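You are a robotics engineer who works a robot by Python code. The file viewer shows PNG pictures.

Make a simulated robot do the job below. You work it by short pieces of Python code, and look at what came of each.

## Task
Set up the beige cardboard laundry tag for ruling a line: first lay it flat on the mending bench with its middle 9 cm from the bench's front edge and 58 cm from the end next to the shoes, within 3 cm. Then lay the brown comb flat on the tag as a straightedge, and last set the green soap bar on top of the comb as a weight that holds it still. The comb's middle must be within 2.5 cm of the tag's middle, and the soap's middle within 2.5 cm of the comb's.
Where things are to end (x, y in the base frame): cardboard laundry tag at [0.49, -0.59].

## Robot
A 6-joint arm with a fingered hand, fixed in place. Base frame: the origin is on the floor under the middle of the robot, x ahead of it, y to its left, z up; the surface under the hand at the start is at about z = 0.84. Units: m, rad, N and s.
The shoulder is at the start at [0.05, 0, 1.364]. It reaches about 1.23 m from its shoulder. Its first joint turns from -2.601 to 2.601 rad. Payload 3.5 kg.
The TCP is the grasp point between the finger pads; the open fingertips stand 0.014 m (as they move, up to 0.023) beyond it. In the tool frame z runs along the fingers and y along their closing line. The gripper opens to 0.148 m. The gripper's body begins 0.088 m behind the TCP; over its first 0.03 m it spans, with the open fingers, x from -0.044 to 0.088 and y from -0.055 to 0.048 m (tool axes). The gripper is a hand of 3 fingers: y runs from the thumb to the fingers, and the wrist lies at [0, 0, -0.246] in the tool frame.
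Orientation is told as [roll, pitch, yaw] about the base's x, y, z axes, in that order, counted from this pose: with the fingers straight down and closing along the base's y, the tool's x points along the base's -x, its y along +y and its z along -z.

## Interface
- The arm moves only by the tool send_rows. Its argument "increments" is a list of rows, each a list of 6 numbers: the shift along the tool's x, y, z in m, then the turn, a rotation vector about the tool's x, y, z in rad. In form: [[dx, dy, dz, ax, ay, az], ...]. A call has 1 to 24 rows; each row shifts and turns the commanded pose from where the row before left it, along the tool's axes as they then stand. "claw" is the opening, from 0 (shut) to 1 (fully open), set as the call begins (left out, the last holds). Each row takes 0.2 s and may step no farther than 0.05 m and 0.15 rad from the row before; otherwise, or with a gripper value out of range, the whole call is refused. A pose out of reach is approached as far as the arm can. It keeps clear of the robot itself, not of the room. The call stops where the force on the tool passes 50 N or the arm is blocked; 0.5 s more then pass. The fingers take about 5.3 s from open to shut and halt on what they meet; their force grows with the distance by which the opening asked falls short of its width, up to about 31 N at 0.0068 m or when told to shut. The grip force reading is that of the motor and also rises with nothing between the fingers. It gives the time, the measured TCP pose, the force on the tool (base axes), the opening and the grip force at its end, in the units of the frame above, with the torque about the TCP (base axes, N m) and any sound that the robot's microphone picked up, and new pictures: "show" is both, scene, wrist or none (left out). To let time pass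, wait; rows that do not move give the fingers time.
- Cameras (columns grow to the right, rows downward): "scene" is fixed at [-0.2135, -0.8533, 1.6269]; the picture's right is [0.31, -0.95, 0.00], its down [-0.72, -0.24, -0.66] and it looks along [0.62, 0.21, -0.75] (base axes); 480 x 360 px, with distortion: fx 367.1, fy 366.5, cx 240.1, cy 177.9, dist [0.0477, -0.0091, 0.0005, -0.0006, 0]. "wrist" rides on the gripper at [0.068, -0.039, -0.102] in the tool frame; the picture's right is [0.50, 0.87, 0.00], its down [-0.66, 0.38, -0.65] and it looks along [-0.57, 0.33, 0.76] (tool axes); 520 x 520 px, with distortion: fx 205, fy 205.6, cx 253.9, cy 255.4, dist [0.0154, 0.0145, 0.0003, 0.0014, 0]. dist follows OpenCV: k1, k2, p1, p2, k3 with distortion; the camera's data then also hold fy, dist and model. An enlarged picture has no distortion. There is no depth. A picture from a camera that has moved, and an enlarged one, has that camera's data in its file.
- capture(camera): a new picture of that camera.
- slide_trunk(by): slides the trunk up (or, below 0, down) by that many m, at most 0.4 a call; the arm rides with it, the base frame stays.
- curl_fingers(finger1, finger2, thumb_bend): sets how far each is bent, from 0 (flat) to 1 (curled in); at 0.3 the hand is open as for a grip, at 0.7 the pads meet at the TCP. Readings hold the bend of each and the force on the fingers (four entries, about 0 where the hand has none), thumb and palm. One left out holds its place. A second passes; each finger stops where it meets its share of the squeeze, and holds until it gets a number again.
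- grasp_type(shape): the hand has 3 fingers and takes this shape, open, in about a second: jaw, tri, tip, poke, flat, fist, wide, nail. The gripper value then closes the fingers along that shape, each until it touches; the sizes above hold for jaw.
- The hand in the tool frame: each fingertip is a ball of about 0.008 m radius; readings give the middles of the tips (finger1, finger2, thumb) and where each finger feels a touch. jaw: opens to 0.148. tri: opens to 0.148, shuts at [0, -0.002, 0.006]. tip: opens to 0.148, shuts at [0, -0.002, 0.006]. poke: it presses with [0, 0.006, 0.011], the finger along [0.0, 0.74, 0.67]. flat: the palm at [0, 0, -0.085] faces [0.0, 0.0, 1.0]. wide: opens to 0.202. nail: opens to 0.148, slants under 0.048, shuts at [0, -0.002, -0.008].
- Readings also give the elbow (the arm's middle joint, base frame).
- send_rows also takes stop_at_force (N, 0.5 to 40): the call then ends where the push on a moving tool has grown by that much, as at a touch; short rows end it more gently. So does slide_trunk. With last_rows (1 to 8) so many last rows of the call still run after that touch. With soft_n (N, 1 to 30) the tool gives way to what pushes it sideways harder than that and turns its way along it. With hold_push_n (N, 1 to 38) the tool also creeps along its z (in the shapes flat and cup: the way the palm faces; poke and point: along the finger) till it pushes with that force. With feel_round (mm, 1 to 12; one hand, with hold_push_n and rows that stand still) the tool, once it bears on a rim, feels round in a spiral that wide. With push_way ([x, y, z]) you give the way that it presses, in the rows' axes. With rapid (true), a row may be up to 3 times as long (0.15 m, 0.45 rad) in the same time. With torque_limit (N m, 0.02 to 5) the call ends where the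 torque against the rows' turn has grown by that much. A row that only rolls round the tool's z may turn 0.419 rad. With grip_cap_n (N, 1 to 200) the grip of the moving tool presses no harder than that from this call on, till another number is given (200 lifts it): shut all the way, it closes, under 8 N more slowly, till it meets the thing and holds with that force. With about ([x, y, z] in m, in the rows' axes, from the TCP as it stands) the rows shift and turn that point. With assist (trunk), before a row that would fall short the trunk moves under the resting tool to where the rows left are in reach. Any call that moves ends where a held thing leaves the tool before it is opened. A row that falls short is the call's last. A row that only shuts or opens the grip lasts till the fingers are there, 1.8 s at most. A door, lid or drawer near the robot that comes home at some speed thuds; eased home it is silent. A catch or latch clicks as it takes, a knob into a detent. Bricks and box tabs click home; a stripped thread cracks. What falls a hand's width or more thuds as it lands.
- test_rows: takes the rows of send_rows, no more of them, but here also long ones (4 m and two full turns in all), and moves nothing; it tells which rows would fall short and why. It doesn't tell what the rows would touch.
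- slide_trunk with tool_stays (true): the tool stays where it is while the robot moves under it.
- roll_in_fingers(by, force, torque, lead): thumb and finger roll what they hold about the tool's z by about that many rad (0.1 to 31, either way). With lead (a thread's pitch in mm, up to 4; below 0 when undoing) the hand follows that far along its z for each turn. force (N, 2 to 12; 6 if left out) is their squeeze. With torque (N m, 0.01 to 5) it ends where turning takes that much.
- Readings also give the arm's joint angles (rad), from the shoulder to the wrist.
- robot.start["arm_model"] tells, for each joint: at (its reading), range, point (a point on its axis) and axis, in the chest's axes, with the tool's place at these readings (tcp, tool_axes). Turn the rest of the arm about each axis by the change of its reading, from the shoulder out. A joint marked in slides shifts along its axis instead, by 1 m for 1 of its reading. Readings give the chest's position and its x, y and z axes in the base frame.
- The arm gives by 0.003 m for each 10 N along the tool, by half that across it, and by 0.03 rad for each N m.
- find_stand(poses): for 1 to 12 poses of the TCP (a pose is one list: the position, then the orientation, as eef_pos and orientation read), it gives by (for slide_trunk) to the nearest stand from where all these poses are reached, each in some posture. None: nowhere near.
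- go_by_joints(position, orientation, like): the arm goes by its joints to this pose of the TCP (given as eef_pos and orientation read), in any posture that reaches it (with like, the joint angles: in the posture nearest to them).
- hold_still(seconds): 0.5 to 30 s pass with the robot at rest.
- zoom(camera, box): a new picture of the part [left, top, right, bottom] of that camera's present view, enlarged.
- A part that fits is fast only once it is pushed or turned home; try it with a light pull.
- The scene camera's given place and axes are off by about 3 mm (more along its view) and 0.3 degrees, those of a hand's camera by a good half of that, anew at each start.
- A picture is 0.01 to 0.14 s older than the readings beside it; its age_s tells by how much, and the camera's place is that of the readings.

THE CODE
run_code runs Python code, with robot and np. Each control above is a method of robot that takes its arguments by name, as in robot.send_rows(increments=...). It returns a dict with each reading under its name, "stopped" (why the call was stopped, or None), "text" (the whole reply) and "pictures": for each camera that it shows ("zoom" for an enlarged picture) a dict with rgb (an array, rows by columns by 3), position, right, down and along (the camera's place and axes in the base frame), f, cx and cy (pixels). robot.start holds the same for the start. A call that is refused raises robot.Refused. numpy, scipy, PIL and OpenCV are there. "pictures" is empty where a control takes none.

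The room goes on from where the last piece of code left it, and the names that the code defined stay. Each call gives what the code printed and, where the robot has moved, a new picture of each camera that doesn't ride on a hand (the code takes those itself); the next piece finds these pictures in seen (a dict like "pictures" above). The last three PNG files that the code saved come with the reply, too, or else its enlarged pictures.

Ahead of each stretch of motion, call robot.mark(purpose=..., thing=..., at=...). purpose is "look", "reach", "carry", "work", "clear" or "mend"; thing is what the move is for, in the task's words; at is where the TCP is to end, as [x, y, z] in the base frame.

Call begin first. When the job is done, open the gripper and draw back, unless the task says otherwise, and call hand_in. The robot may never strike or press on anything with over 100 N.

Request:
begin()

```text
The code runs in /workdir/runs/start0.
clock: 0.0
eef_pos: [0.616, -0.4029, 1.118]
orientation: [0.002, 0.0, 0.001]
contact_force: [-0.3, 0.4, 0.1]
ft_torque: [-0.01, 0.01, -0.02]
grip_width: 0.148
grip_force: 0.1
shape: jaw
bend: [0.3, 0.3, 0.3]
finger forces: [0.0, 0.0, 0.0, 0.1, 0.0, 0.1]
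fingertips: [[0.0708, 0.0408, 0.0064], [-0.0705, 0.0409, 0.0057], [0.0003, -0.0817, 0.0054]]
joint angles: [0.62, 0.0, 0.126, 0.129, 0.0, -1.571, -2.19]
elbow: [0.5366, -0.3448, 1.3647]
trunk travel left (down, up): [-0.879, 0.091]
chest position: [0.0007, 0.0008, 1.3637]
chest axes: [[1.0, 0.0, 0.0], [0.0, 1.0, 0.0], [0.0, 0.0, 1.0]]
at 0 s; pictures: scene
```

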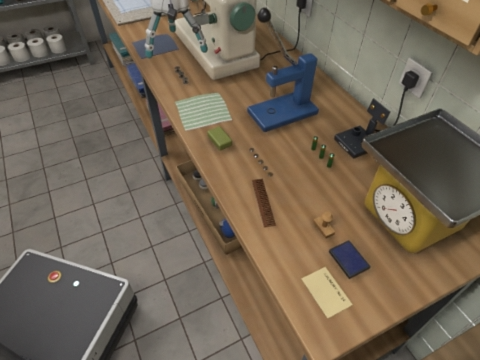

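```python
import numpy as np
from PIL import Image
print({k:v for k,v in robot.start.items() if k not in ('pictures',)})
r=robot.capture(camera='scene'); S=r['pictures']['scene']; print({k:v for k,v in S.items() if k!='rgb'})
Image.fromarray(S['rgb']).resize((1440,1080),Image.LANCZOS).save('s.png')
r=robot.capture(camera='wrist'); W=r['pictures']['wrist']; print({k:v for k,v in W.items() if k!='rgb'})
Image.fromarray(W['rgb']).resize((1040,1040),Image.LANCZOS).save('w.png')
```

```text
{'stopped': None, 'text': 'clock: 0.0\neef_pos: [0.616, -0.4029, 1.118]\norientation: [0.002, 0.0, 0.001]\ncontact_force: [-0.3, 0.4, 0.1]\nft_torque: [-0.01, 0.01, -0.02]\ngrip_width: 0.148\ngrip_force: 0.1\nshape: jaw\nbend: [0.3, 0.3, 0.3]\nfinger forces: [0.0, 0.0, 0.0, 0.1, 0.0, 0.1]\nfingertips: [[0.0708, 0.0408, 0.0064], [-0.0705, 0.0409, 0.0057], [0.0003, -0.0817, 0.0054]]\njoint angles: [0.62, 0.0, 0.126, 0.129, 0.0, -1.571, -2.19]\nelbow: [0.5366, -0.3448, 1.3647]\ntrunk travel left (down, up): [-0.879, 0.091]\nchest position: [0.0007, 0.0008, 1.3637]\nchest axes: [[1.0, 0.0, 0.0], [0.0, 1.0, 0.0], [0.0, 0.0, 1.0]]', 'clock': 0.0, 'eef_pos': [0.616, -0.4029, 1.118], 'orientation': [0.002, 0.0, 0.001], 'contact_force': [-0.3, 0.4, 0.1], 'ft_torque': [-0.01, 0.01, -0.02], 'grip_width': 0.148, 'grip_force': 0.1, 'shape': 'jaw', 'bend': [0.3, 0.3, 0.3], 'finger forces': [0.0, 0.0, 0.0, 0.1, 0.0, 0.1], 'fingertips': [[0.0708, 0.0408, 0.0064], [-0.0705, 0.0409, 0.0057], [0.0003, -0.0817, 0.0054]], 'joint angles': [0.62, 0.0, 0.126, 0.129, 0.0, -1.571, -2.19], 'elbow': [0.5366, -0.3448, 1.3647], 'trunk travel left (down, up)': [-0.879, 0.091], 'chest position': [0.0007, 0.0008, 1.3637], 'chest axes': [[1.0, 0.0, 0.0], [0.0, 1.0, 0.0], [0.0, 0.0, 1.0]], 'arm_model': {'at': [0.61994, 0.0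, 0.12601, 0.12828, 0.0, -1.5708, -2.19074], 'range': [[-2.56563, 2.56563], [0.0, 0.0], [0.0, 0.27925], [0.0, 0.27925], [-2.86234, 2.86234], [-2.00713, 2.00713], [-3.00197, 3.00197]], 'point': [[0.05, 0.0, -0.1099], [0.05, 0.0, 0.0001], [0.413, -0.2591, 0.0001], [0.5337, -0.3452, 0.0001], [0.5337, -0.3452, 0.0001], [0.6151, -0.4033, 0.0001], [0.6151, -0.4033, -0.0649]], 'axis': [[0.0, 0.0, -1.0], [0.0, 0.0, 0.0], [0.8139, -0.581, 0.0], [0.8139, -0.581, 0.0], [0.8139, -0.581, 0.0], [-0.581, -0.8139, 0.0001], [0.0, 0.0, -1.0]], 'slides': [False, False, True, True, False, False, False], 'tcp': [0.6151, -0.4033, -0.2456], 'tool_axes': [[-1.0, 0.0, 0.0], [0.0, 1.0, 0.0], [0.0, 0.0, -1.0]]}}
{'position': array([-0.2135, -0.8533,  1.6269]), 'right': array([ 0.3123, -0.95  ,  0.    ]), 'down': array([-0.7163, -0.2355, -0.6569]), 'along': array([ 0.624 ,  0.2052, -0.754 ]), 'f': 367.1, 'cx': 240.1, 'cy': 177.9, 'fy': 366.5, 'dist': array([ 0.0477, -0.0091,  0.0005, -0.0006,  0.    ]), 'model': 'radial', 'age_s': 0.031}
{'position': array([ 0.5479, -0.4428,  1.221 ]), 'right': array([-0.5007,  0.8656, -0.0009]), 'down': array([0.6549, 0.3795, 0.6536]), 'along': array([ 0.5661,  0.3267, -0.7569]), 'f': 205.0, 'cx': 253.9, 'cy': 255.4, 'fy': 205.6, 'dist': array([0.0154, 0.0145, 0.0003, 0.0014, 0.    ]), 'model': 'radial', 'age_s': 0.027}
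at 0 s; pictures: s.png, w.png
```

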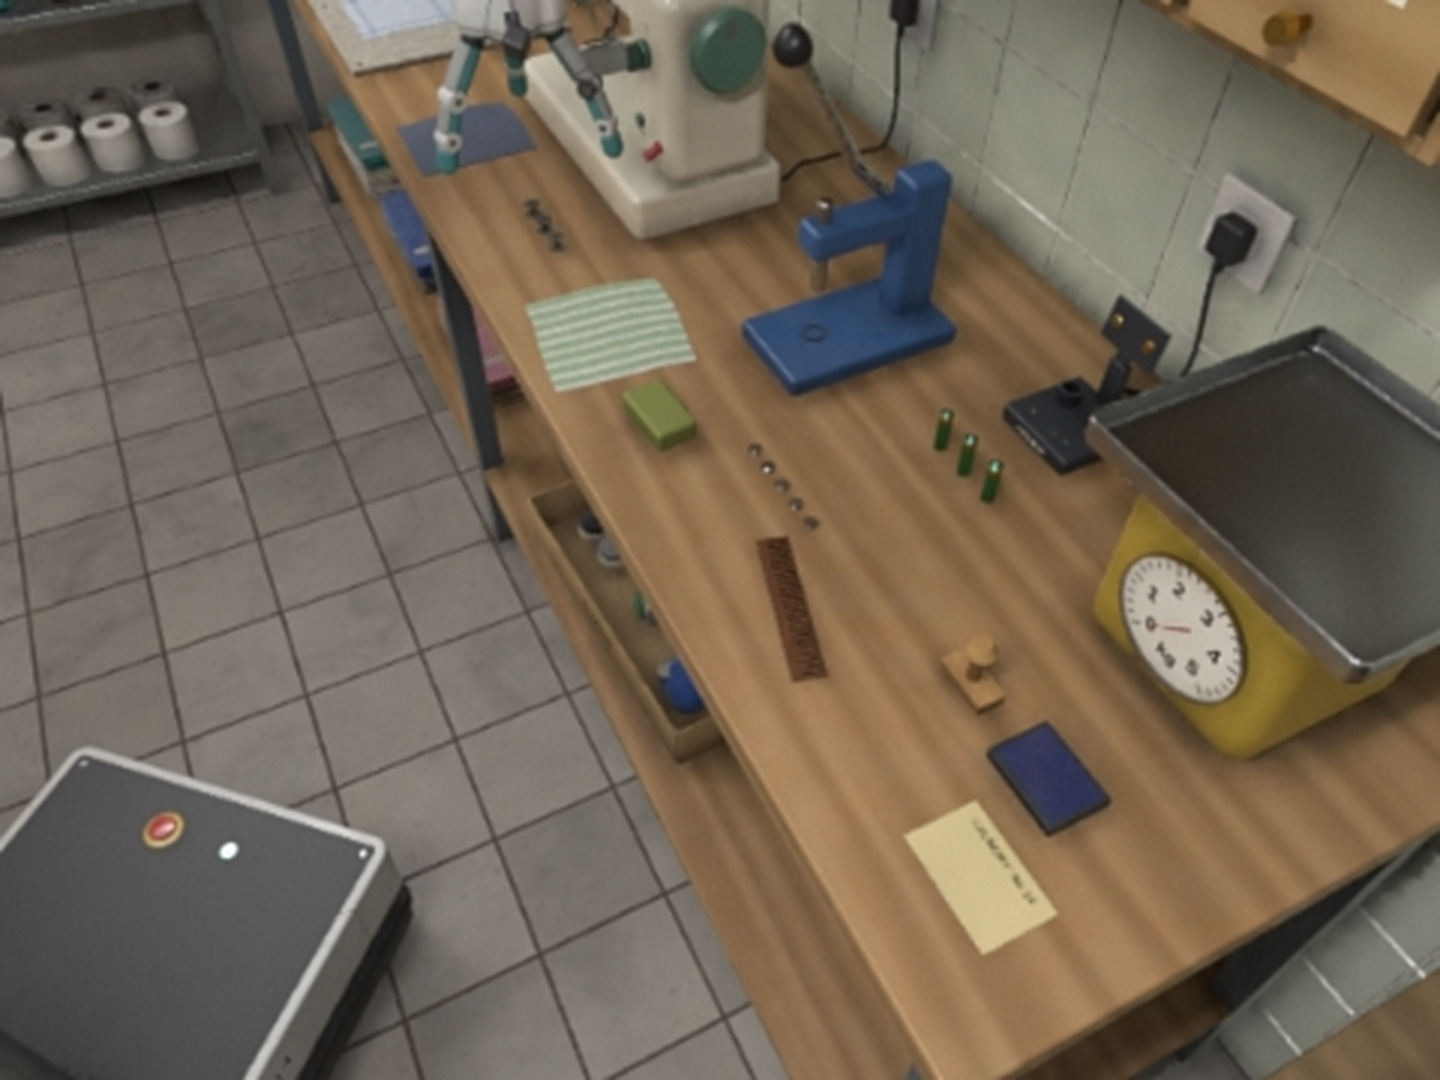

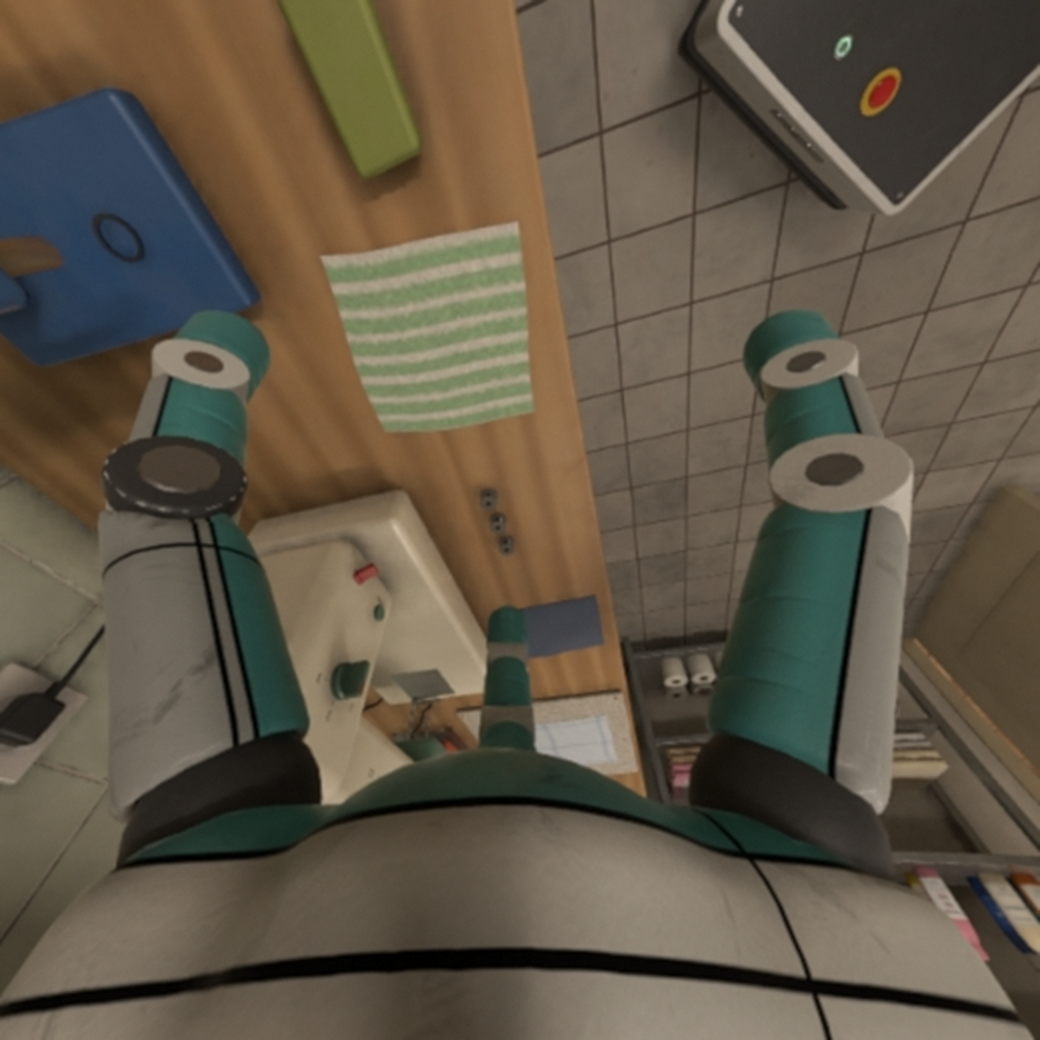

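```python
import cv2
def ray(P,u,v):
    if 'dist' in P and P.get('dist') is not None:
        K=np.array([[P['f'],0,P['cx']],[0,P.get('fy',P['f']),P['cy']],[0,0,1]])
        x,y=cv2.undistortPoints(np.array([[[u,v]]],float),K,np.array(P['dist'],float))[0,0]
    else:
        x=(u-P['cx'])/P['f']; y=(v-P['cy'])/P.get('fy',P['f'])
    d=np.array(P['along'])+x*np.array(P['right'])+y*np.array(P['down'])
    return d/np.linalg.norm(d)
def onz(P,u,v,z=0.84):
    d=ray(P,u,v); o=np.array(P['position']); return o+d*(z-o[2])/d[2]
def proj(P,p):
    q=np.array(p)-P['position']; c=np.array([q@P['right'],q@P['down'],q@P['along']])
    K=np.array([[P['f'],0,P['cx']],[0,P.get('fy',P['f']),P['cy']],[0,0,1]])
    d=np.array(P['dist'],float) if P.get('dist') is not None else np.zeros(5)
    return cv2.projectPoints(c[None],np.zeros(3),np.zeros(3),K,d)[0][0,0]
Z={}
for n,b in dict(tag=[288,252,368,332],comb=[228,167,298,237],soap=[190,108,250,168]).items():
    r=robot.zoom(camera='scene',box=b); Z[n]=r['pictures']['zoom']; print(n,Z[n]['rgb'].shape,{k:v for k,v in Z[n].items() if k!='rgb'})
    Image.fromarray(Z[n]['rgb']).save(n+'.png')
```

```text
tag (358, 480, 3) {'position': array([-0.2135, -0.8533,  1.6269]), 'right': array([ 0.3123, -0.95  ,  0.    ]), 'down': array([-0.7163, -0.2355, -0.6569]), 'along': array([ 0.624 ,  0.2052, -0.754 ]), 'f': 1659.0, 'cx': -154.5, 'cy': -332.9, 'age_s': 0.031}
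comb (358, 480, 3) {'position': array([-0.2135, -0.8533,  1.6269]), 'right': array([ 0.3123, -0.95  ,  0.    ]), 'down': array([-0.7163, -0.2355, -0.6569]), 'along': array([ 0.624 ,  0.2052, -0.754 ]), 'f': 1879.5, 'cx': 122.6, 'cy': 55.8, 'age_s': 0.031}
soap (358, 480, 3) {'position': array([-0.2135, -0.8533,  1.6269]), 'right': array([ 0.3123, -0.95  ,  0.    ]), 'down': array([-0.7163, -0.2355, -0.6569]), 'along': array([ 0.624 ,  0.2052, -0.754 ]), 'f': 2191.1, 'cx': 359.7, 'cy': 417.3, 'age_s': 0.031}
at 0 s; pictures: tag.png, comb.png, soap.png
```

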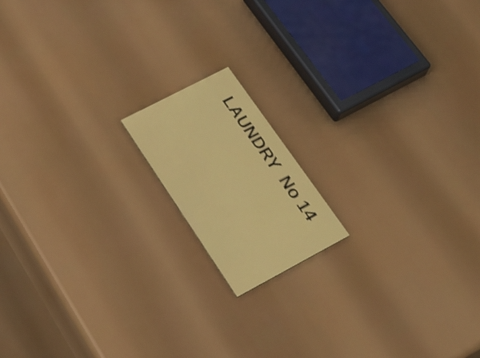

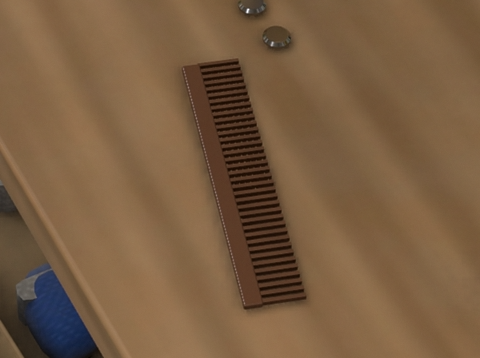

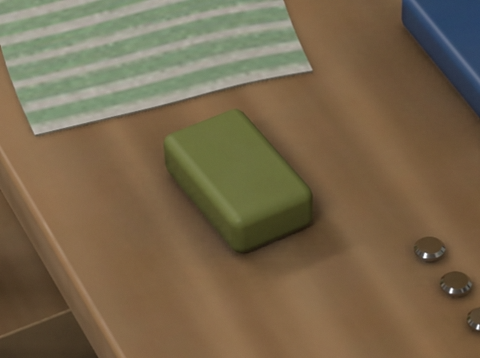

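```python
np.set_printoptions(precision=4,suppress=True)
def quad(P,pts,z):
    Q=np.array([onz(P,*p,z) for p in pts]); print(Q[:,:2].round(4).tolist(),'mid',Q.mean(0),'sides',[round(float(np.linalg.norm(Q[i]-Q[(i+1)%4])),4) for i in range(4)],'ang',[round(float(np.degrees(np.arctan2(*(Q[(i+1)%4]-Q[i])[1::-1]))),1) for i in range(4)]); return Q
T=quad(Z['tag'],[(121,120),(228,67),(349,236),(237,296)],0.84)
C=quad(Z['comb'],[(183,66),(238,59),(306,297),(245,306)],0.844)
So=quad(Z['soap'],[(163,137),(240,108),(313,193),(238,225)],0.865)
print('edge')
for p in [(305,20),(437,240),(560,455),(720,735),(905,1040),(960,1075),(1100,1012),(1430,830)]:
    print(p,onz(S,p[0]/3-1/3,p[1]/3-1/3))
for p in [(520,0),(550,230),(590,480),(620,650)]:
    print(p,onz(W,p[0]/2,p[1]/2))
# triangulate cloth corners
def tri(*obs):
    A=np.zeros((3,3));b=np.zeros(3)
    for P,u,v in obs:
        d=ray(P,u,v);M=np.eye(3)-np.outer(d,d);A+=M;b+=M@P['position']
    x=np.linalg.solve(A,b)
    return x,[float(np.linalg.norm(np.cross(x-P['position'],ray(P,u,v)))) for P,u,v in obs]
print(tri((Z['soap'],35,134),(W,517/2-.25,223/2-.25)))
print(tri((Z['soap'],312,70),(W,322/2-.25,256/2-.25)))
print('studs',[onz(S,p[0]/3-1/3,p[1]/3-1/3,0.843) for p in [(755,451),(811,523)]])
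print('stamp',[onz(S,p[0]/3-1/3,p[1]/3-1/3,0.85) for p in [(942,657),(980,705),(1003,696)]])
print('pad',[onz(S,p[0]/3-1/3,p[1]/3-1/3,0.85) for p in [(988,750),(1047,722),(1110,798),(1050,830)]])
print(proj(S,[0.49,-0.59,0.84])*3)
```

```text
[[0.1915, -0.8675], [0.2379, -0.9142], [0.1667, -0.985], [0.1208, -0.9382]] mid [ 0.1792 -0.9262  0.84  ] sides [0.0658, 0.1004, 0.0655, 0.0999] ang [-45.2, -135.2, 134.5, 45.0]
[[0.4377, -0.6741], [0.4521, -0.7014], [0.3119, -0.7765], [0.2973, -0.7491]] mid [ 0.3747 -0.7253  0.844 ] sides [0.0309, 0.159, 0.031, 0.1592] ang [-62.3, -151.8, 118.1, 28.1]
[[0.5685, -0.4887], [0.6023, -0.5188], [0.5527, -0.5764], [0.519, -0.5484]] mid [ 0.5606 -0.5331  0.865 ] sides [0.0453, 0.076, 0.0438, 0.0775] ang [-41.6, -130.7, 140.3, 50.4]
edge
(305, 20) [1.2485 0.3105 0.84  ]
(437, 240) [ 0.785  -0.1581  0.84  ]
(560, 455) [ 0.4885 -0.451   0.84  ]
(720, 735) [ 0.231 -0.706  0.84 ]
(905, 1040) [ 0.0482 -0.8972  0.84  ]
(960, 1075) [ 0.0385 -0.9358  0.84  ]
(1100, 1012) [ 0.1082 -1.0191  0.84  ]
(1430, 830) [ 0.3236 -1.2409  0.84  ]
(520, 0) [ 0.4925 -0.4676  0.84  ]
(550, 230) [ 0.571  -0.3927  0.84  ]
(590, 480) [ 0.745  -0.2199  0.84  ]
(620, 650) [1.0095 0.047  0.84  ]
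(array([ 0.578 , -0.4136,  0.8388]), [0.004142078754171491, 0.00414207875417164])
(array([ 0.6732, -0.537 ,  0.8414]), [0.003350280132161652, 0.0033502801321617947])
studs [array([ 0.5527, -0.6372,  0.843 ]), array([ 0.476 , -0.7165,  0.843 ])]
stamp [array([ 0.3568, -0.8635,  0.85  ]), array([ 0.3193, -0.9019,  0.85  ]), array([ 0.334 , -0.9185,  0.85  ])]
pad [array([ 0.2795, -0.9148,  0.85  ]), array([ 0.3203, -0.9559,  0.85  ]), array([ 0.2674, -1.0099,  0.85  ]), array([ 0.226 , -0.9697,  0.85  ])]
[689.4432 484.092 ]
at 0 s; pictures: none, as the robot has not moved
```

```python
U=np.array([1,1,0])/np.sqrt(2); N=np.array([1,-1,0])/np.sqrt(2)
def un(p): return np.array([np.dot(p[:2],U[:2]),np.dot(p[:2],N[:2])])
def xy(u,n,z=0.84): return U*u+N*n+np.array([0,0,z])
def projM(P,pts):
    q=pts-P['position']; c=np.stack([q@P['right'],q@P['down'],q@P['along']],-1)
    x=c[...,0]/c[...,2]; y=c[...,1]/c[...,2]
    if P.get('dist') is not None:
        k1,k2,p1,p2,k3=P['dist']; r2=x*x+y*y; f=1+k1*r2+k2*r2**2+k3*r2**3
        x,y=x*f+2*p1*x*y+p2*(r2+2*x*x), y*f+p1*(r2+2*y*y)+2*p2*x*y
    u=x*P['f']+P['cx']; v=y*P.get('fy',P['f'])+P['cy']
    u[c[...,2]<=0]=-1e4
    return u,v
def top(P,u0,u1,n0,n1,z=0.84,s=2000,name='top.png',grid=0.02):
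    # columns: -u to the right (as seen from the front), rows: -n downward
    us=u1-np.arange(int((u1-u0)*s))/s; ns=n1-np.arange(int((n1-n0)*s))/s
    uu,nn=np.meshgrid(us,ns); pts=uu[...,None]*U+nn[...,None]*N+np.array([0,0,z])
    a,b=projM(P,pts); im=cv2.remap(P['rgb'],a.astype('f4'),b.astype('f4'),cv2.INTER_CUBIC)
    ov=im.copy()
    for g in np.arange(np.ceil(u0/grid),np.floor(u1/grid)+1)*grid:
        c=int(round((u1-g)*s)); cv2.line(ov,(c,0),(c,im.shape[0]),(255,255,255),1)
    for g in np.arange(np.ceil(n0/grid),np.floor(n1/grid)+1)*grid:
        c=int(round((n1-g)*s)); cv2.line(ov,(0,c),(im.shape[1],c),(255,255,255),1)
    im=cv2.addWeighted(im,0.75,ov,0.25,0)
    for g in np.arange(np.ceil(u0/grid),np.floor(u1/grid)+1)*grid:
        cv2.putText(im,'%d'%round(g*100),(int((u1-g)*s)+2,12),0,0.4,(255,255,0),1)
    for g in np.arange(np.ceil(n0/grid),np.floor(n1/grid)+1)*grid:
        cv2.putText(im,'%d'%round(g*100),(2,int((n1-g)*s)-2),0,0.4,(255,255,0),1)
    if name: Image.fromarray(im).save(name)
    return im
Zm=robot.zoom(camera='scene',box=[160,115,320,250])['pictures']['zoom']
top(Zm,-0.38,0.1,0.62,0.88,s=2500)
Ze=robot.zoom(camera='scene',box=[210,195,290,255])['pictures']['zoom']; Image.fromarray(Ze['rgb']).resize((960,716),Image.LANCZOS).save('e.png')
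top(W,-0.04,0.24,0.62,0.88,s=2500,name='topw.png')
for q in (T,C,So): print([un(p) for p in q])
print(un(onz(Z['soap'],242,253)),un(onz(Z['soap'],313,222)),un(onz(Z['soap'],166,168)))
```

```text
[array([-0.478 ,  0.7488]), array([-0.4782,  0.8146]), array([-0.5786,  0.8144]), array([-0.578 ,  0.7489])]
[array([-0.1672,  0.7862]), array([-0.1763,  0.8157]), array([-0.3285,  0.7696]), array([-0.3195,  0.7399])]
[array([0.0564, 0.7475]), array([0.0591, 0.7927]), array([-0.0168,  0.7985]), array([-0.0208,  0.7548])]
[-0.0163  0.758 ] [-0.0122  0.8002] [0.0598 0.7489]
at 0 s; pictures: top.png, e.png, topw.png
```

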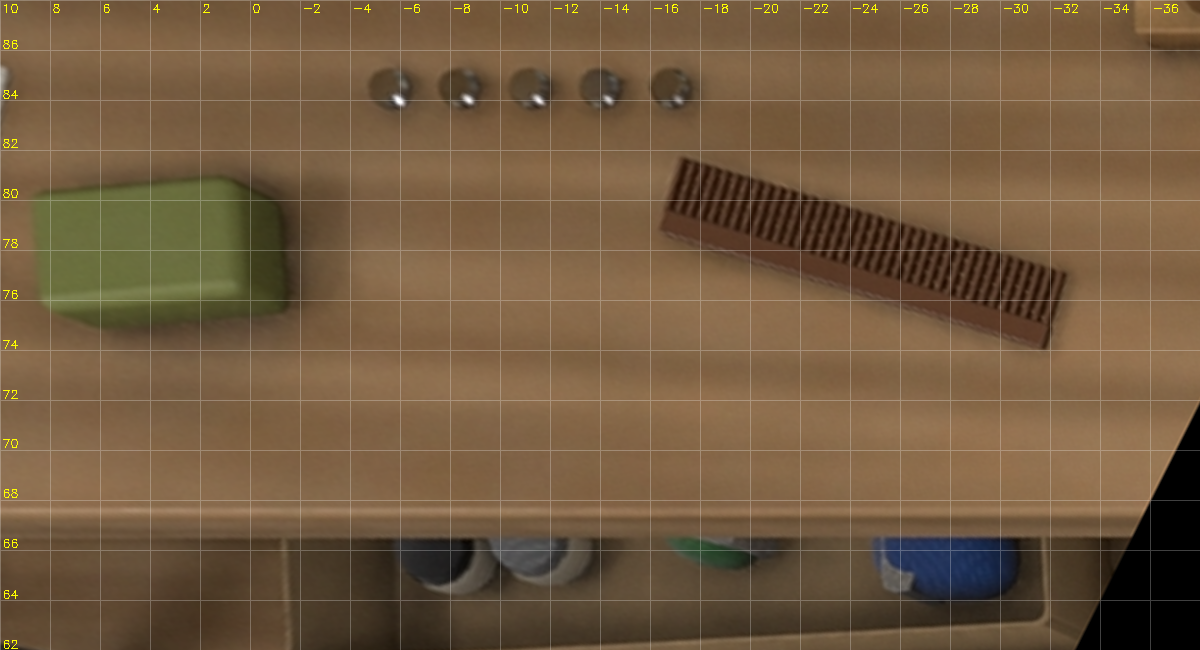

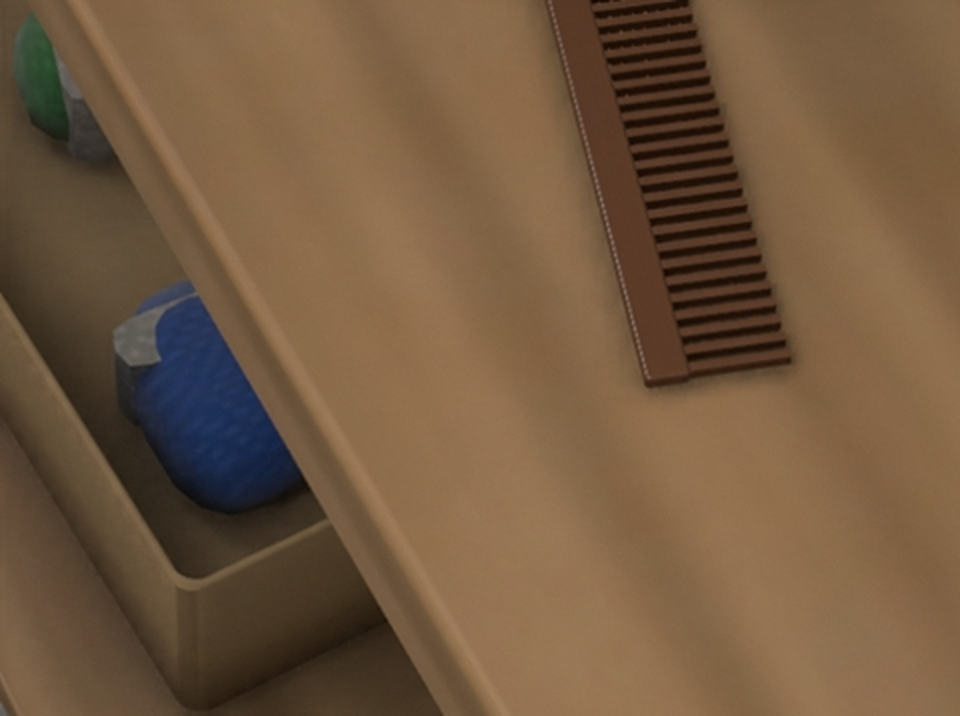

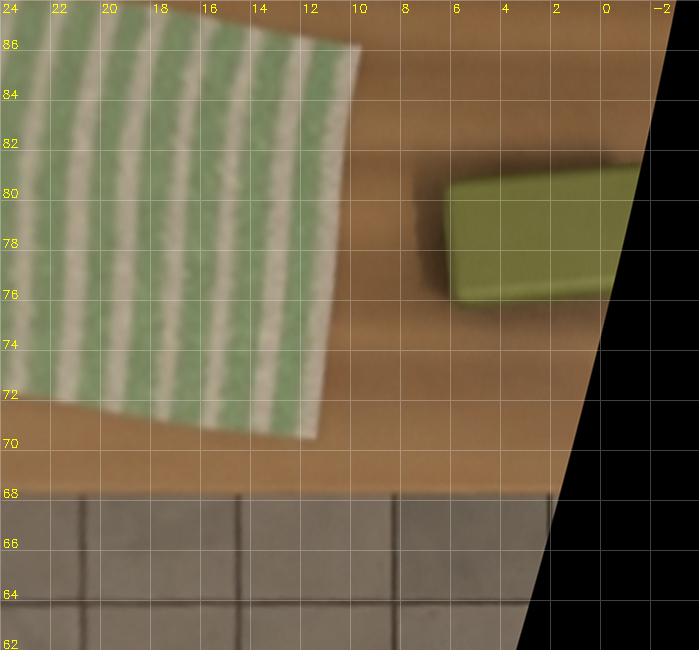

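```python
from scipy.spatial.transform import Rotation as Rot
R0=np.diag([-1.,1,-1])
def Rof(rpy): return Rot.from_euler('xyz',rpy).as_matrix()@R0
def tips(r): return np.array(r['eef_pos'])+np.array(r['fingertips'])@Rof(r['orientation']).T
st=robot.start
Zh=robot.zoom(camera='scene',box=[135,5,215,65])['pictures']['zoom']
im=cv2.resize(Zh['rgb'],None,fx=2,fy=2,interpolation=cv2.INTER_CUBIC)
for t in tips(st):
    p=proj(Zh,t); rad=0.008*Zh['f']/((t-Zh['position'])@Zh['along']); print(p,rad)
    cv2.circle(im,tuple(int(round(v*2+.5)) for v in p),int(rad*2),(255,0,0),1)
Image.fromarray(im).save('h.png')
im=cv2.resize(W['rgb'],None,fx=2,fy=2,interpolation=cv2.INTER_CUBIC)
for t in tips(st):
    p=proj(W,t); rad=0.008*W['f']/((t-W['position'])@W['along']); print(p,rad)
    cv2.circle(im,tuple(int(round(v*2+.5)) for v in p),int(rad*2),(255,0,0),1)
Image.fromarray(im).save('hw.png')
d=np.radians
print(robot.find_stand(poses=[[0.18,-0.926,0.85,0,0,d(-135)],[*xy(-0.35,0.70,0.85),0,0,d(-135)],[0.485,-0.595,0.85,0,0,d(-135)],[0.375,-0.725,0.84,0,0,d(-152)],[0.485,-0.595,0.84,0,0,d(-100)],[0.56,-0.535,0.86,0,0,d(-130)]]))
```

```text
[100.6664 297.7247] 18.43225416978806
[237.5454 144.5846] 16.893372918134904
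[423.4037 261.258 ] 18.086990732841493
[392.1117 172.6086] 15.250530694071315
[254.7247 310.9196] 8.766515438708852
[118.1651 173.0287] 15.334714193687018
{'stopped': None, 'text': 'by: None', 'by': None, 'pictures': {}}
at 0 s; pictures: scene, h.png, hw.png
```

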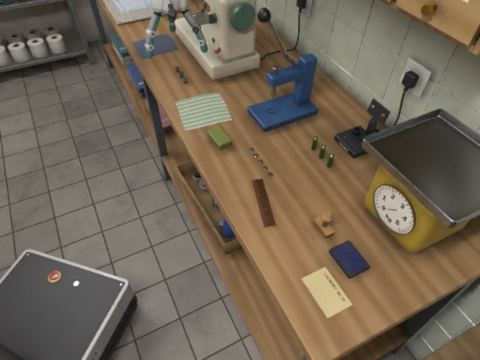

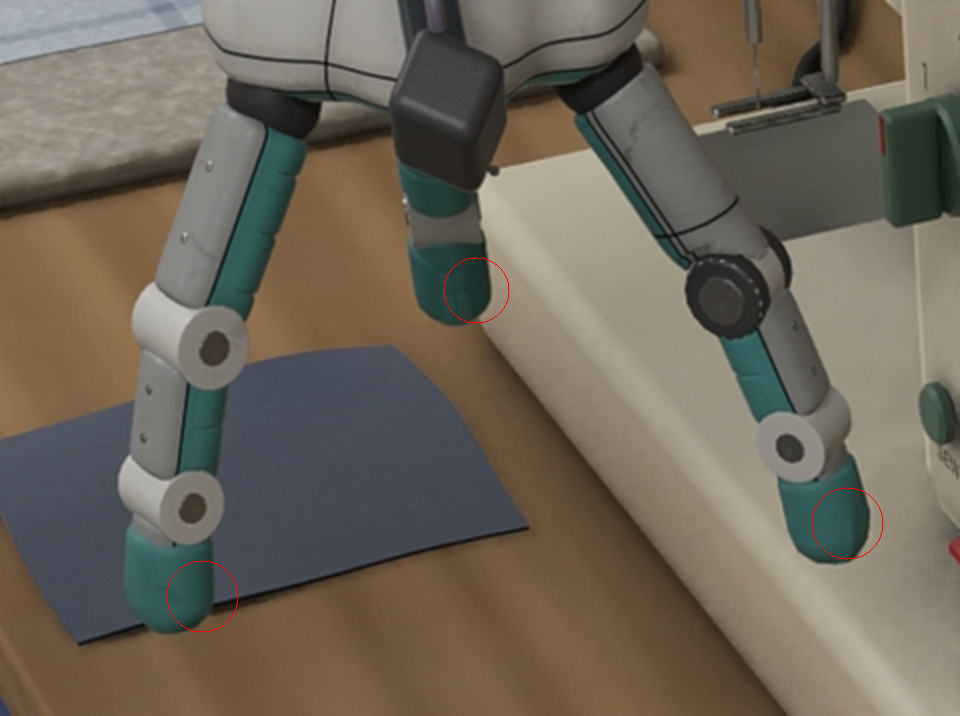

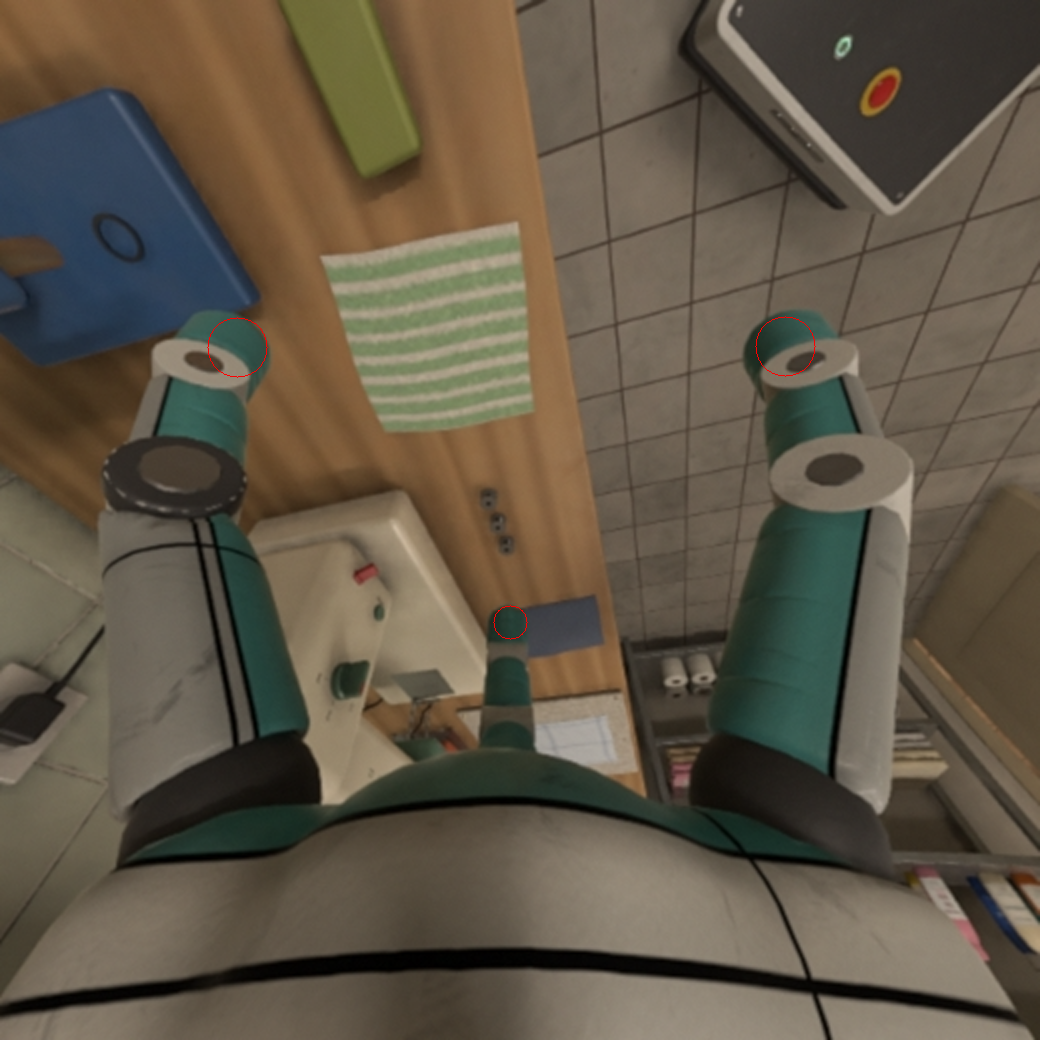

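```python
poses=[[0.18,-0.926,0.85,0,0,d(-135)],[*xy(-0.35,0.70,0.85),0,0,d(-135)],[0.485,-0.595,0.85,0,0,d(-135)],[0.375,-0.725,0.84,0,0,d(-152)],[0.485,-0.595,0.84,0,0,d(-100)],[0.56,-0.535,0.86,0,0,d(-130)]]
for p in poses: print(np.round(p,3),robot.find_stand(poses=[[float(v) for v in p]])['text'])
def rel(p0,Ra,p1,Rb): return [*map(float,Ra.T@(np.array(p1)-p0)),*map(float,Rot.from_matrix(Ra.T@Rb).as_rotvec())]
p0=np.array(st['eef_pos']);Ra=Rof(st['orientation'])
for z in (1.118,1.0,0.86):
    print(robot.test_rows(increments=[rel(p0,Ra,[0.18,-0.93,z],Rof([0,0,d(-135)]))])['text'])
```

```text
[ 0.18  -0.926  0.85   0.     0.    -2.356] by: None
[ 0.247 -0.742  0.85   0.     0.    -2.356] by: None
[ 0.485 -0.595  0.85   0.     0.    -2.356] by: None
[ 0.375 -0.725  0.84   0.     0.    -2.653] by: None
[ 0.485 -0.595  0.84   0.     0.    -1.745] by: None
[ 0.56  -0.535  0.86   0.     0.    -2.269] by: None
would fall short: row 1 (row 1: the arm can't take that pose from this posture; short by 0.097 m and 0.332 rad; another posture of the arm reaches the last pose; with assist the robot looks for a place from which the rows are in reach)
fingertips at the last pose, as now bent (base frame): [[0.258, -0.909, 1.114], [0.157, -1.009, 1.114], [0.121, -0.872, 1.114]]
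would fall short: row 1 (row 1: the arm can't take that pose from this posture; short by 0.684 m and 2.321 rad; no clear posture reaches the last pose from here; with assist the robot looks for a place from which the rows are in reach)
fingertips at the last pose, as now bent (base frame): [[0.258, -0.909, 0.996], [0.157, -1.009, 0.996], [0.121, -0.872, 0.996]]
would fall short: row 1 (row 1: the arm can't take that pose from this posture; short by 0.727 m and 2.356 rad; no clear posture reaches the last pose from here; with assist the robot looks for a place from which the rows are in reach)
fingertips at the last pose, as now bent (base frame): [[0.258, -0.909, 0.856], [0.157, -1.01, 0.856], [0.121, -0.873, 0.856]]
at 0 s; pictures: scene
```

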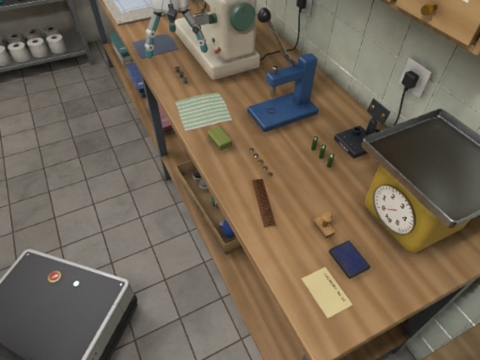

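```python
for z in (1.118,1.1,1.068,1.018,0.968,0.918,0.89,0.868,0.85,0.818):
    print(z,robot.find_stand(poses=[[0.485,-0.595,z,0,0,float(d(-135))]])['text'])
for dz in (0.01,0.02,0.03,0.05,0.08):
    print(dz,robot.test_rows(increments=[[0,0,dz,0,0,0]])['text'])
print(robot.test_rows(increments=[[0,0,0.02,0,0,0]]*12)['text'])
def line_rows(p0,Ra,p1,Rb,n):
    rv=Rot.from_matrix(Ra.T@Rb).as_rotvec(); rows=[];p=np.array(p0);R=Ra
    for i in range(1,n+1):
        q=p0+(np.array(p1)-p0)*i/n; Q=Ra@Rot.from_rotvec(rv*i/n).as_matrix(); rows.append(rel(p,R,q,Q));p,R=q,Q
    return rows
print(robot.test_rows(increments=line_rows(p0,Ra,[0.18,-0.93,1.118],Rof([0,0,d(-135)]),20))['text'])
```

```text
1.118 by: 0.0
1.1 by: None
1.068 by: None
1.018 by: -0.1
0.968 by: None
0.918 by: -0.2
0.89 by: None
0.868 by: None
0.85 by: None
0.818 by: -0.3
0.01 would fall short: row 1 (row 1: the arm can't take that pose from this posture; short by 0.01 m and 0.0 rad; no clear posture reaches the last pose from here; with assist the robot looks for a place from which the rows are in reach)
fingertips at the last pose, as now bent (base frame): [[0.544, -0.362, 1.103], [0.686, -0.362, 1.103], [0.615, -0.485, 1.103]]
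0.02 would fall short: row 1 (row 1: the arm can't take that pose from this posture; short by 0.02 m and 0.0 rad; no clear posture reaches the last pose from here; with assist the robot looks for a place from which the rows are in reach)
fingertips at the last pose, as now bent (base frame): [[0.544, -0.362, 1.093], [0.686, -0.362, 1.093], [0.615, -0.485, 1.093]]
0.03 would fall short: row 1 (row 1: the arm can't take that pose from this posture; short by 0.03 m and 0.0 rad; no clear posture reaches the last pose from here; with assist the robot looks for a place from which the rows are in reach)
fingertips at the last pose, as now bent (base frame): [[0.544, -0.362, 1.083], [0.686, -0.362, 1.083], [0.615, -0.485, 1.083]]
0.05 would fall short: row 1 (row 1: the arm can't take that pose from this posture; short by 0.049 m and 0.0 rad; the last pose is in reach with the trunk moved by -0.05 m; with assist the robot looks for a place from which the rows are in reach)
fingertips at the last pose, as now bent (base frame): [[0.544, -0.362, 1.063], [0.686, -0.362, 1.063], [0.615, -0.485, 1.063]]
0.08 would fall short: row 1 (row 1: the arm can't take that pose from this posture; short by 0.079 m and 0.0 rad; no clear posture reaches the last pose from here; with assist the robot looks for a place from which the rows are in reach)
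fingertips at the last pose, as now bent (base frame): [[0.544, -0.362, 1.033], [0.686, -0.362, 1.033], [0.615, -0.485, 1.033]]
would fall short: row 1, 2, 3, 4, 5, 6, 7, 8, 9, 10, 11, 12 (row 1: the arm can't take that pose from this posture; short by 0.02 m and 0.0 rad; no clear posture reaches the last pose from here; with assist the robot looks for a place from which the rows are in reach)
fingertips at the last pose, as now bent (base frame): [[0.544, -0.362, 0.873], [0.686, -0.362, 0.873], [0.615, -0.485, 0.873]]
would fall short: row 16 (row 16: the arm can't take that pose from this posture; short by 0.022 m and 0.087 rad; another posture of the arm reaches the last pose; with assist the robot looks for a place from which the rows are in reach)
fingertips at the last pose, as now bent (base frame): [[0.258, -0.909, 1.114], [0.158, -1.009, 1.114], [0.121, -0.872, 1.113]]
at 0 s; pictures: scene
```

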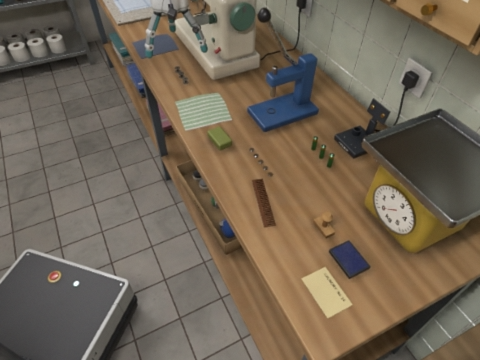

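```python
for yaw in (-15,-45,-75,-105,-135):
  for n in (18,20,24):
    print(yaw,n,robot.test_rows(increments=line_rows(p0,Ra,[0.18,-0.93,1.118],Rof([0,0,d(yaw)]),n))['text'].split('\n')[0][:170])
```

```text
-15 18 would fall short: row 16 (row 16: the arm can't take that pose from this posture; short by 0.037 m and 0.017 rad; another posture of the arm reaches the last pose; with a
-15 20 would fall short: row 16 (row 16: the arm can't take that pose from this posture; short by 0.022 m and 0.017 rad; another posture of the arm reaches the last pose; with a
-15 24 every row is in reach
-45 18 would fall short: row 14 (row 14: the arm can't take that pose from this posture; short by 0.01 m and 0.017 rad; another posture of the arm reaches the last pose; with as
-45 20 would fall short: row 16 (row 16: the arm can't take that pose from this posture; short by 0.022 m and 0.035 rad; another posture of the arm reaches the last pose; with a
-45 24 every row is in reach
-75 18 would fall short: row 14 (row 14: the arm can't take that pose from this posture; short by 0.01 m and 0.017 rad; another posture of the arm reaches the last pose; with as
-75 20 would fall short: row 16 (row 16: the arm can't take that pose from this posture; short by 0.011 m and 0.017 rad; another posture of the arm reaches the last pose; with a
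-75 24 every row is in reach
-105 18 would fall short: row 16 (row 16: the arm can't take that pose from this posture; short by 0.019 m and 0.052 rad; another posture of the arm reaches the last pose; with a
-105 20 would fall short: row 16 (row 16: the arm can't take that pose from this posture; short by 0.011 m and 0.035 rad; another posture of the arm reaches the last pose; with a
-105 24 every row is in reach
-135 18 would fall short: row 16 (row 16: the arm can't take that pose from this posture; short by 0.028 m and 0.105 rad; another posture of the arm reaches the last pose; with a
-135 20 would fall short: row 16 (row 16: the arm can't take that pose from this posture; short by 0.022 m and 0.087 rad; another posture of the arm reaches the last pose; with a
-135 24 every row is in reach
at 0 s; pictures: scene
```

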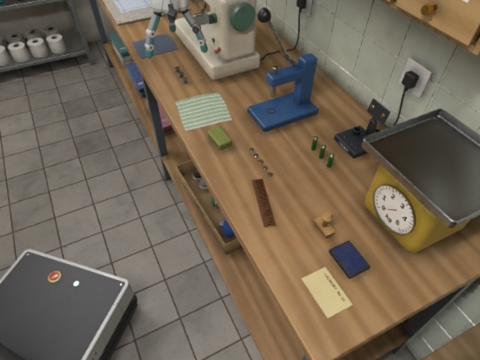

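```python
last=dict(st)
def show(r):
    global last; last=r
    print({k:r.get(k) for k in ('stopped','clock','eef_pos','orientation','contact_force','ft_torque','grip_width','grip_force','finger forces','fingertips','chest position')},'un',un(np.array(r['eef_pos'])))
    extra=[l for l in r['text'].split('\n') if l.split(':')[0] not in st]
    if extra: print(extra)
def Ry(y): return Rof([0,0,y])
def path_rows(P,Y):
    return [rel(np.array(P[i]),Ry(Y[i]),P[i+1],Ry(Y[i+1])) for i in range(len(P)-1)]
def ease(n,k=3):
    w=np.array([min(1,(i+1)/(k+1),(n-i)/(k+1)) for i in range(n)]); return np.r_[0,np.cumsum(w)/w.sum()]
def level(p1,y1,n,k=3,dz=None):
    p0=np.array(last['eef_pos']); y0=last['orientation'][2]
    y1=y0+(y1-y0+np.pi)%(2*np.pi)-np.pi
    s=ease(n,k); p1=np.array([p1[0],p1[1],p0[2]])
    P=p0+s[:,None]*(p1-p0)
    if dz is not None: P[:,2]+=np.r_[0,np.cumsum(dz)]
    return path_rows(P,y0+s*(y1-y0))
SC=np.array([0.3123,-0.95,0])*0.0055
def fixS(P): P=dict(P); P['position']=np.array(P['position'])+SC; return P
tag0=T.mean(0)+SC
tgt=tag0+N*0.013
rows=level(tgt,d(-135),24,k=2,dz=[0]*20+[-0.002,-0.005,-0.008,-0.010])
print(robot.test_rows(increments=level(tgt,d(-135),24,k=2))['text'])
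robot.mark(purpose='reach',thing='cardboard laundry tag',at=[float(tgt[0]),float(tgt[1]),0.855])
r=robot.send_rows(increments=rows,claw=0.165,show='wrist'); show(r)
W1=r['pictures']['wrist']; Image.fromarray(W1['rgb']).resize((1040,1040),Image.LANCZOS).save('w.png')
top(W1,-0.68,-0.38,0.64,0.92,s=2500,name='topw.png');
```

```text
every row is in reach
fingertips at the last pose, as now bent (base frame): [[0.268, -0.92, 1.113], [0.167, -1.02, 1.113], [0.131, -0.883, 1.113]]
{'stopped': None, 'clock': 4.7, 'eef_pos': [0.236, -0.8834, 1.1186], 'orientation': [0.004, -0.001, -2.11], 'contact_force': [-0.1, -0.6, 0.2], 'ft_torque': [0.03, -0.02, -0.01], 'grip_width': 0.0241, 'grip_force': 0.1, 'finger forces': [0.1, 0.1, 0.0, 0.0, 0.0, 0.1], 'fingertips': [[0.0172, 0.0092, 0.0064], [-0.0174, 0.0105, 0.006], [0.0002, -0.019, 0.0061]], 'chest position': [0.001, 0.0008, 1.3637]} un [-0.4578  0.7915]
["out of reach, approached as far as the arm can: row 21 (row 21: the arm can't take that pose from this posture; short by 0.011 m and 0.035 rad)", "joints allow a turn about the tool's z of: [3.84, -2.094]"]
at 5 s; pictures: scene, w.png, topw.png
```

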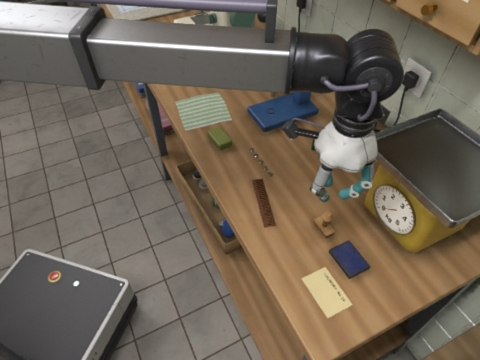

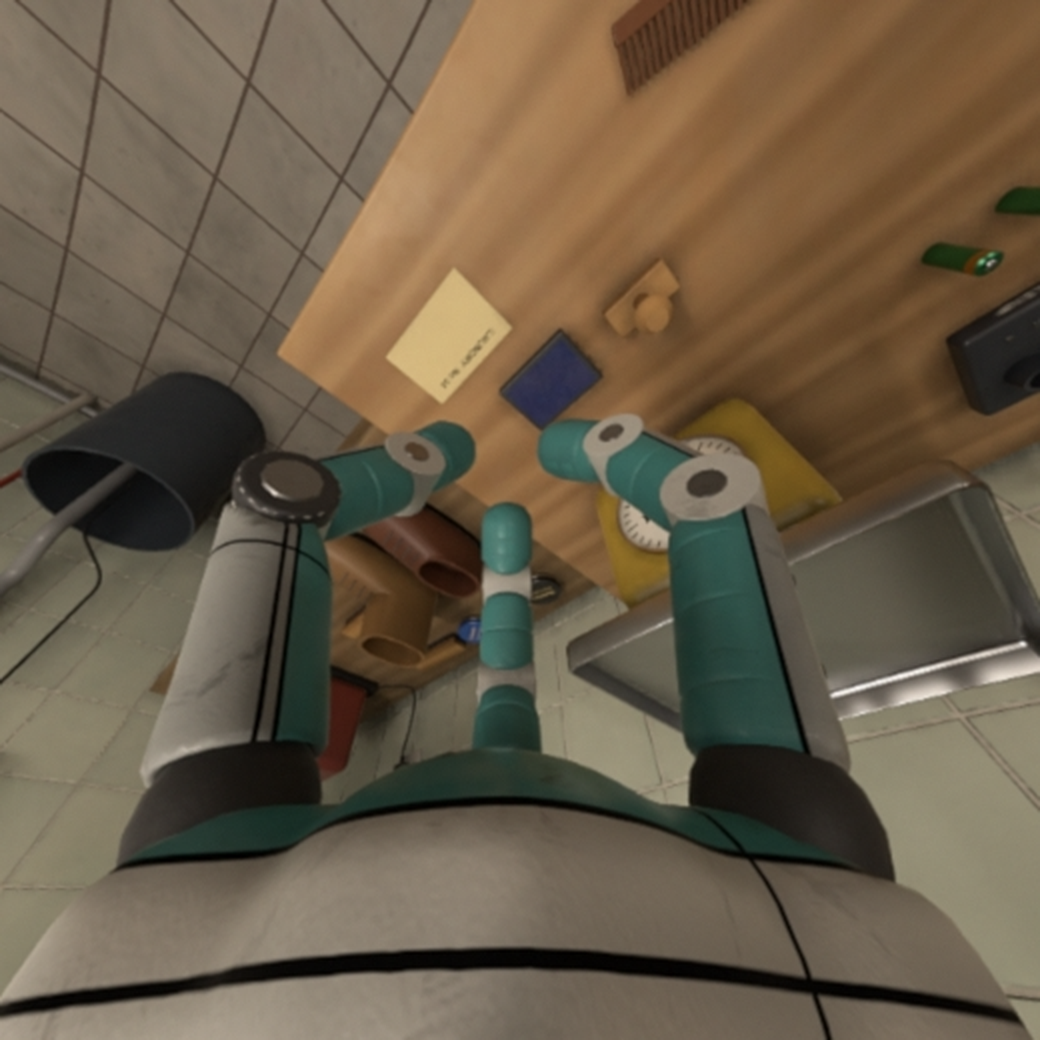

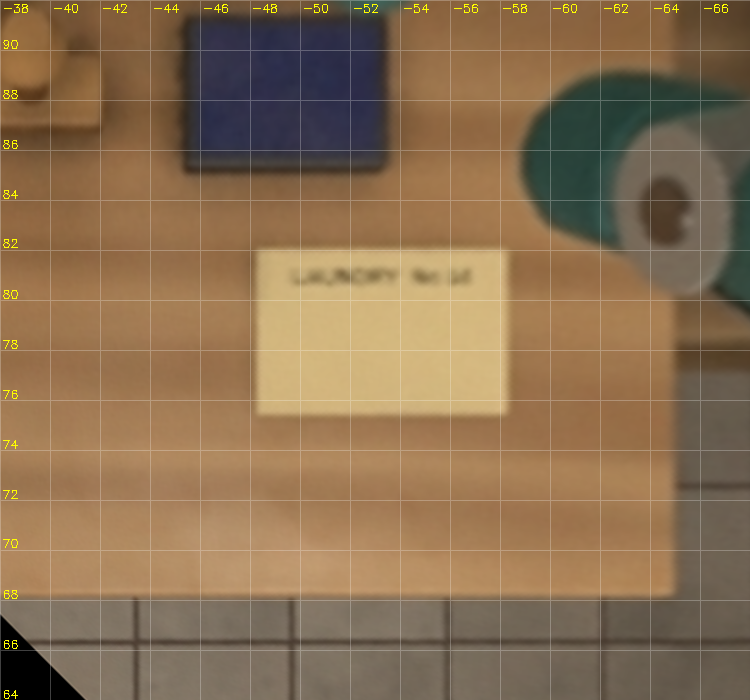

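```python
tgt=xy(-0.533,0.799)
robot.mark(purpose='reach',thing='cardboard laundry tag',at=[float(tgt[0]),float(tgt[1]),0.855])
r=robot.send_rows(increments=level(tgt,d(-135),5,k=1)); show(r)
r=robot.slide_trunk(by=0.872-r['eef_pos'][2]); show(r)
def wr(name='w.png'):
    P=robot.capture(camera='wrist')['pictures']['wrist']; Image.fromarray(P['rgb']).resize((1040,1040),Image.LANCZOS).save(name); return P
W2=wr()
top(W2,-0.68,-0.38,0.64,0.92,s=2500,name='topw.png');
```

```text
{'stopped': None, 'clock': 6.3, 'eef_pos': [0.1865, -0.9417, 1.1191], 'orientation': [0.002, 0.004, -2.353], 'contact_force': [-0.5, -0.2, -0.8], 'ft_torque': [-0.02, 0.0, 0.0], 'grip_width': 0.0241, 'grip_force': 0.1, 'finger forces': [0.0, 0.1, 0.0, 0.1, 0.1, 0.0], 'fingertips': [[0.0172, 0.0092, 0.0064], [-0.0174, 0.0105, 0.006], [0.0002, -0.019, 0.0061]], 'chest position': [0.0007, 0.0007, 1.3637]} un [-0.534   0.7978]
["joints allow a turn about the tool's z of: [3.491, -2.269]"]
{'stopped': None, 'clock': 9.6, 'eef_pos': [0.1874, -0.9417, 0.8718], 'orientation': [0.004, 0.002, -2.35], 'contact_force': [0.1, 0.2, -0.1], 'ft_torque': [0.04, 0.0, -0.03], 'grip_width': 0.0241, 'grip_force': 0.1, 'finger forces': [0.0, 0.0, 0.1, 0.0, 0.1, 0.1], 'fingertips': [[0.0172, 0.0092, 0.0064], [-0.0174, 0.0105, 0.006], [0.0002, -0.019, 0.0061]], 'chest position': [-0.0007, 0.001, 1.1171]} un [-0.5334  0.7984]
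at 10 s; pictures: scene, w.png, topw.png
```

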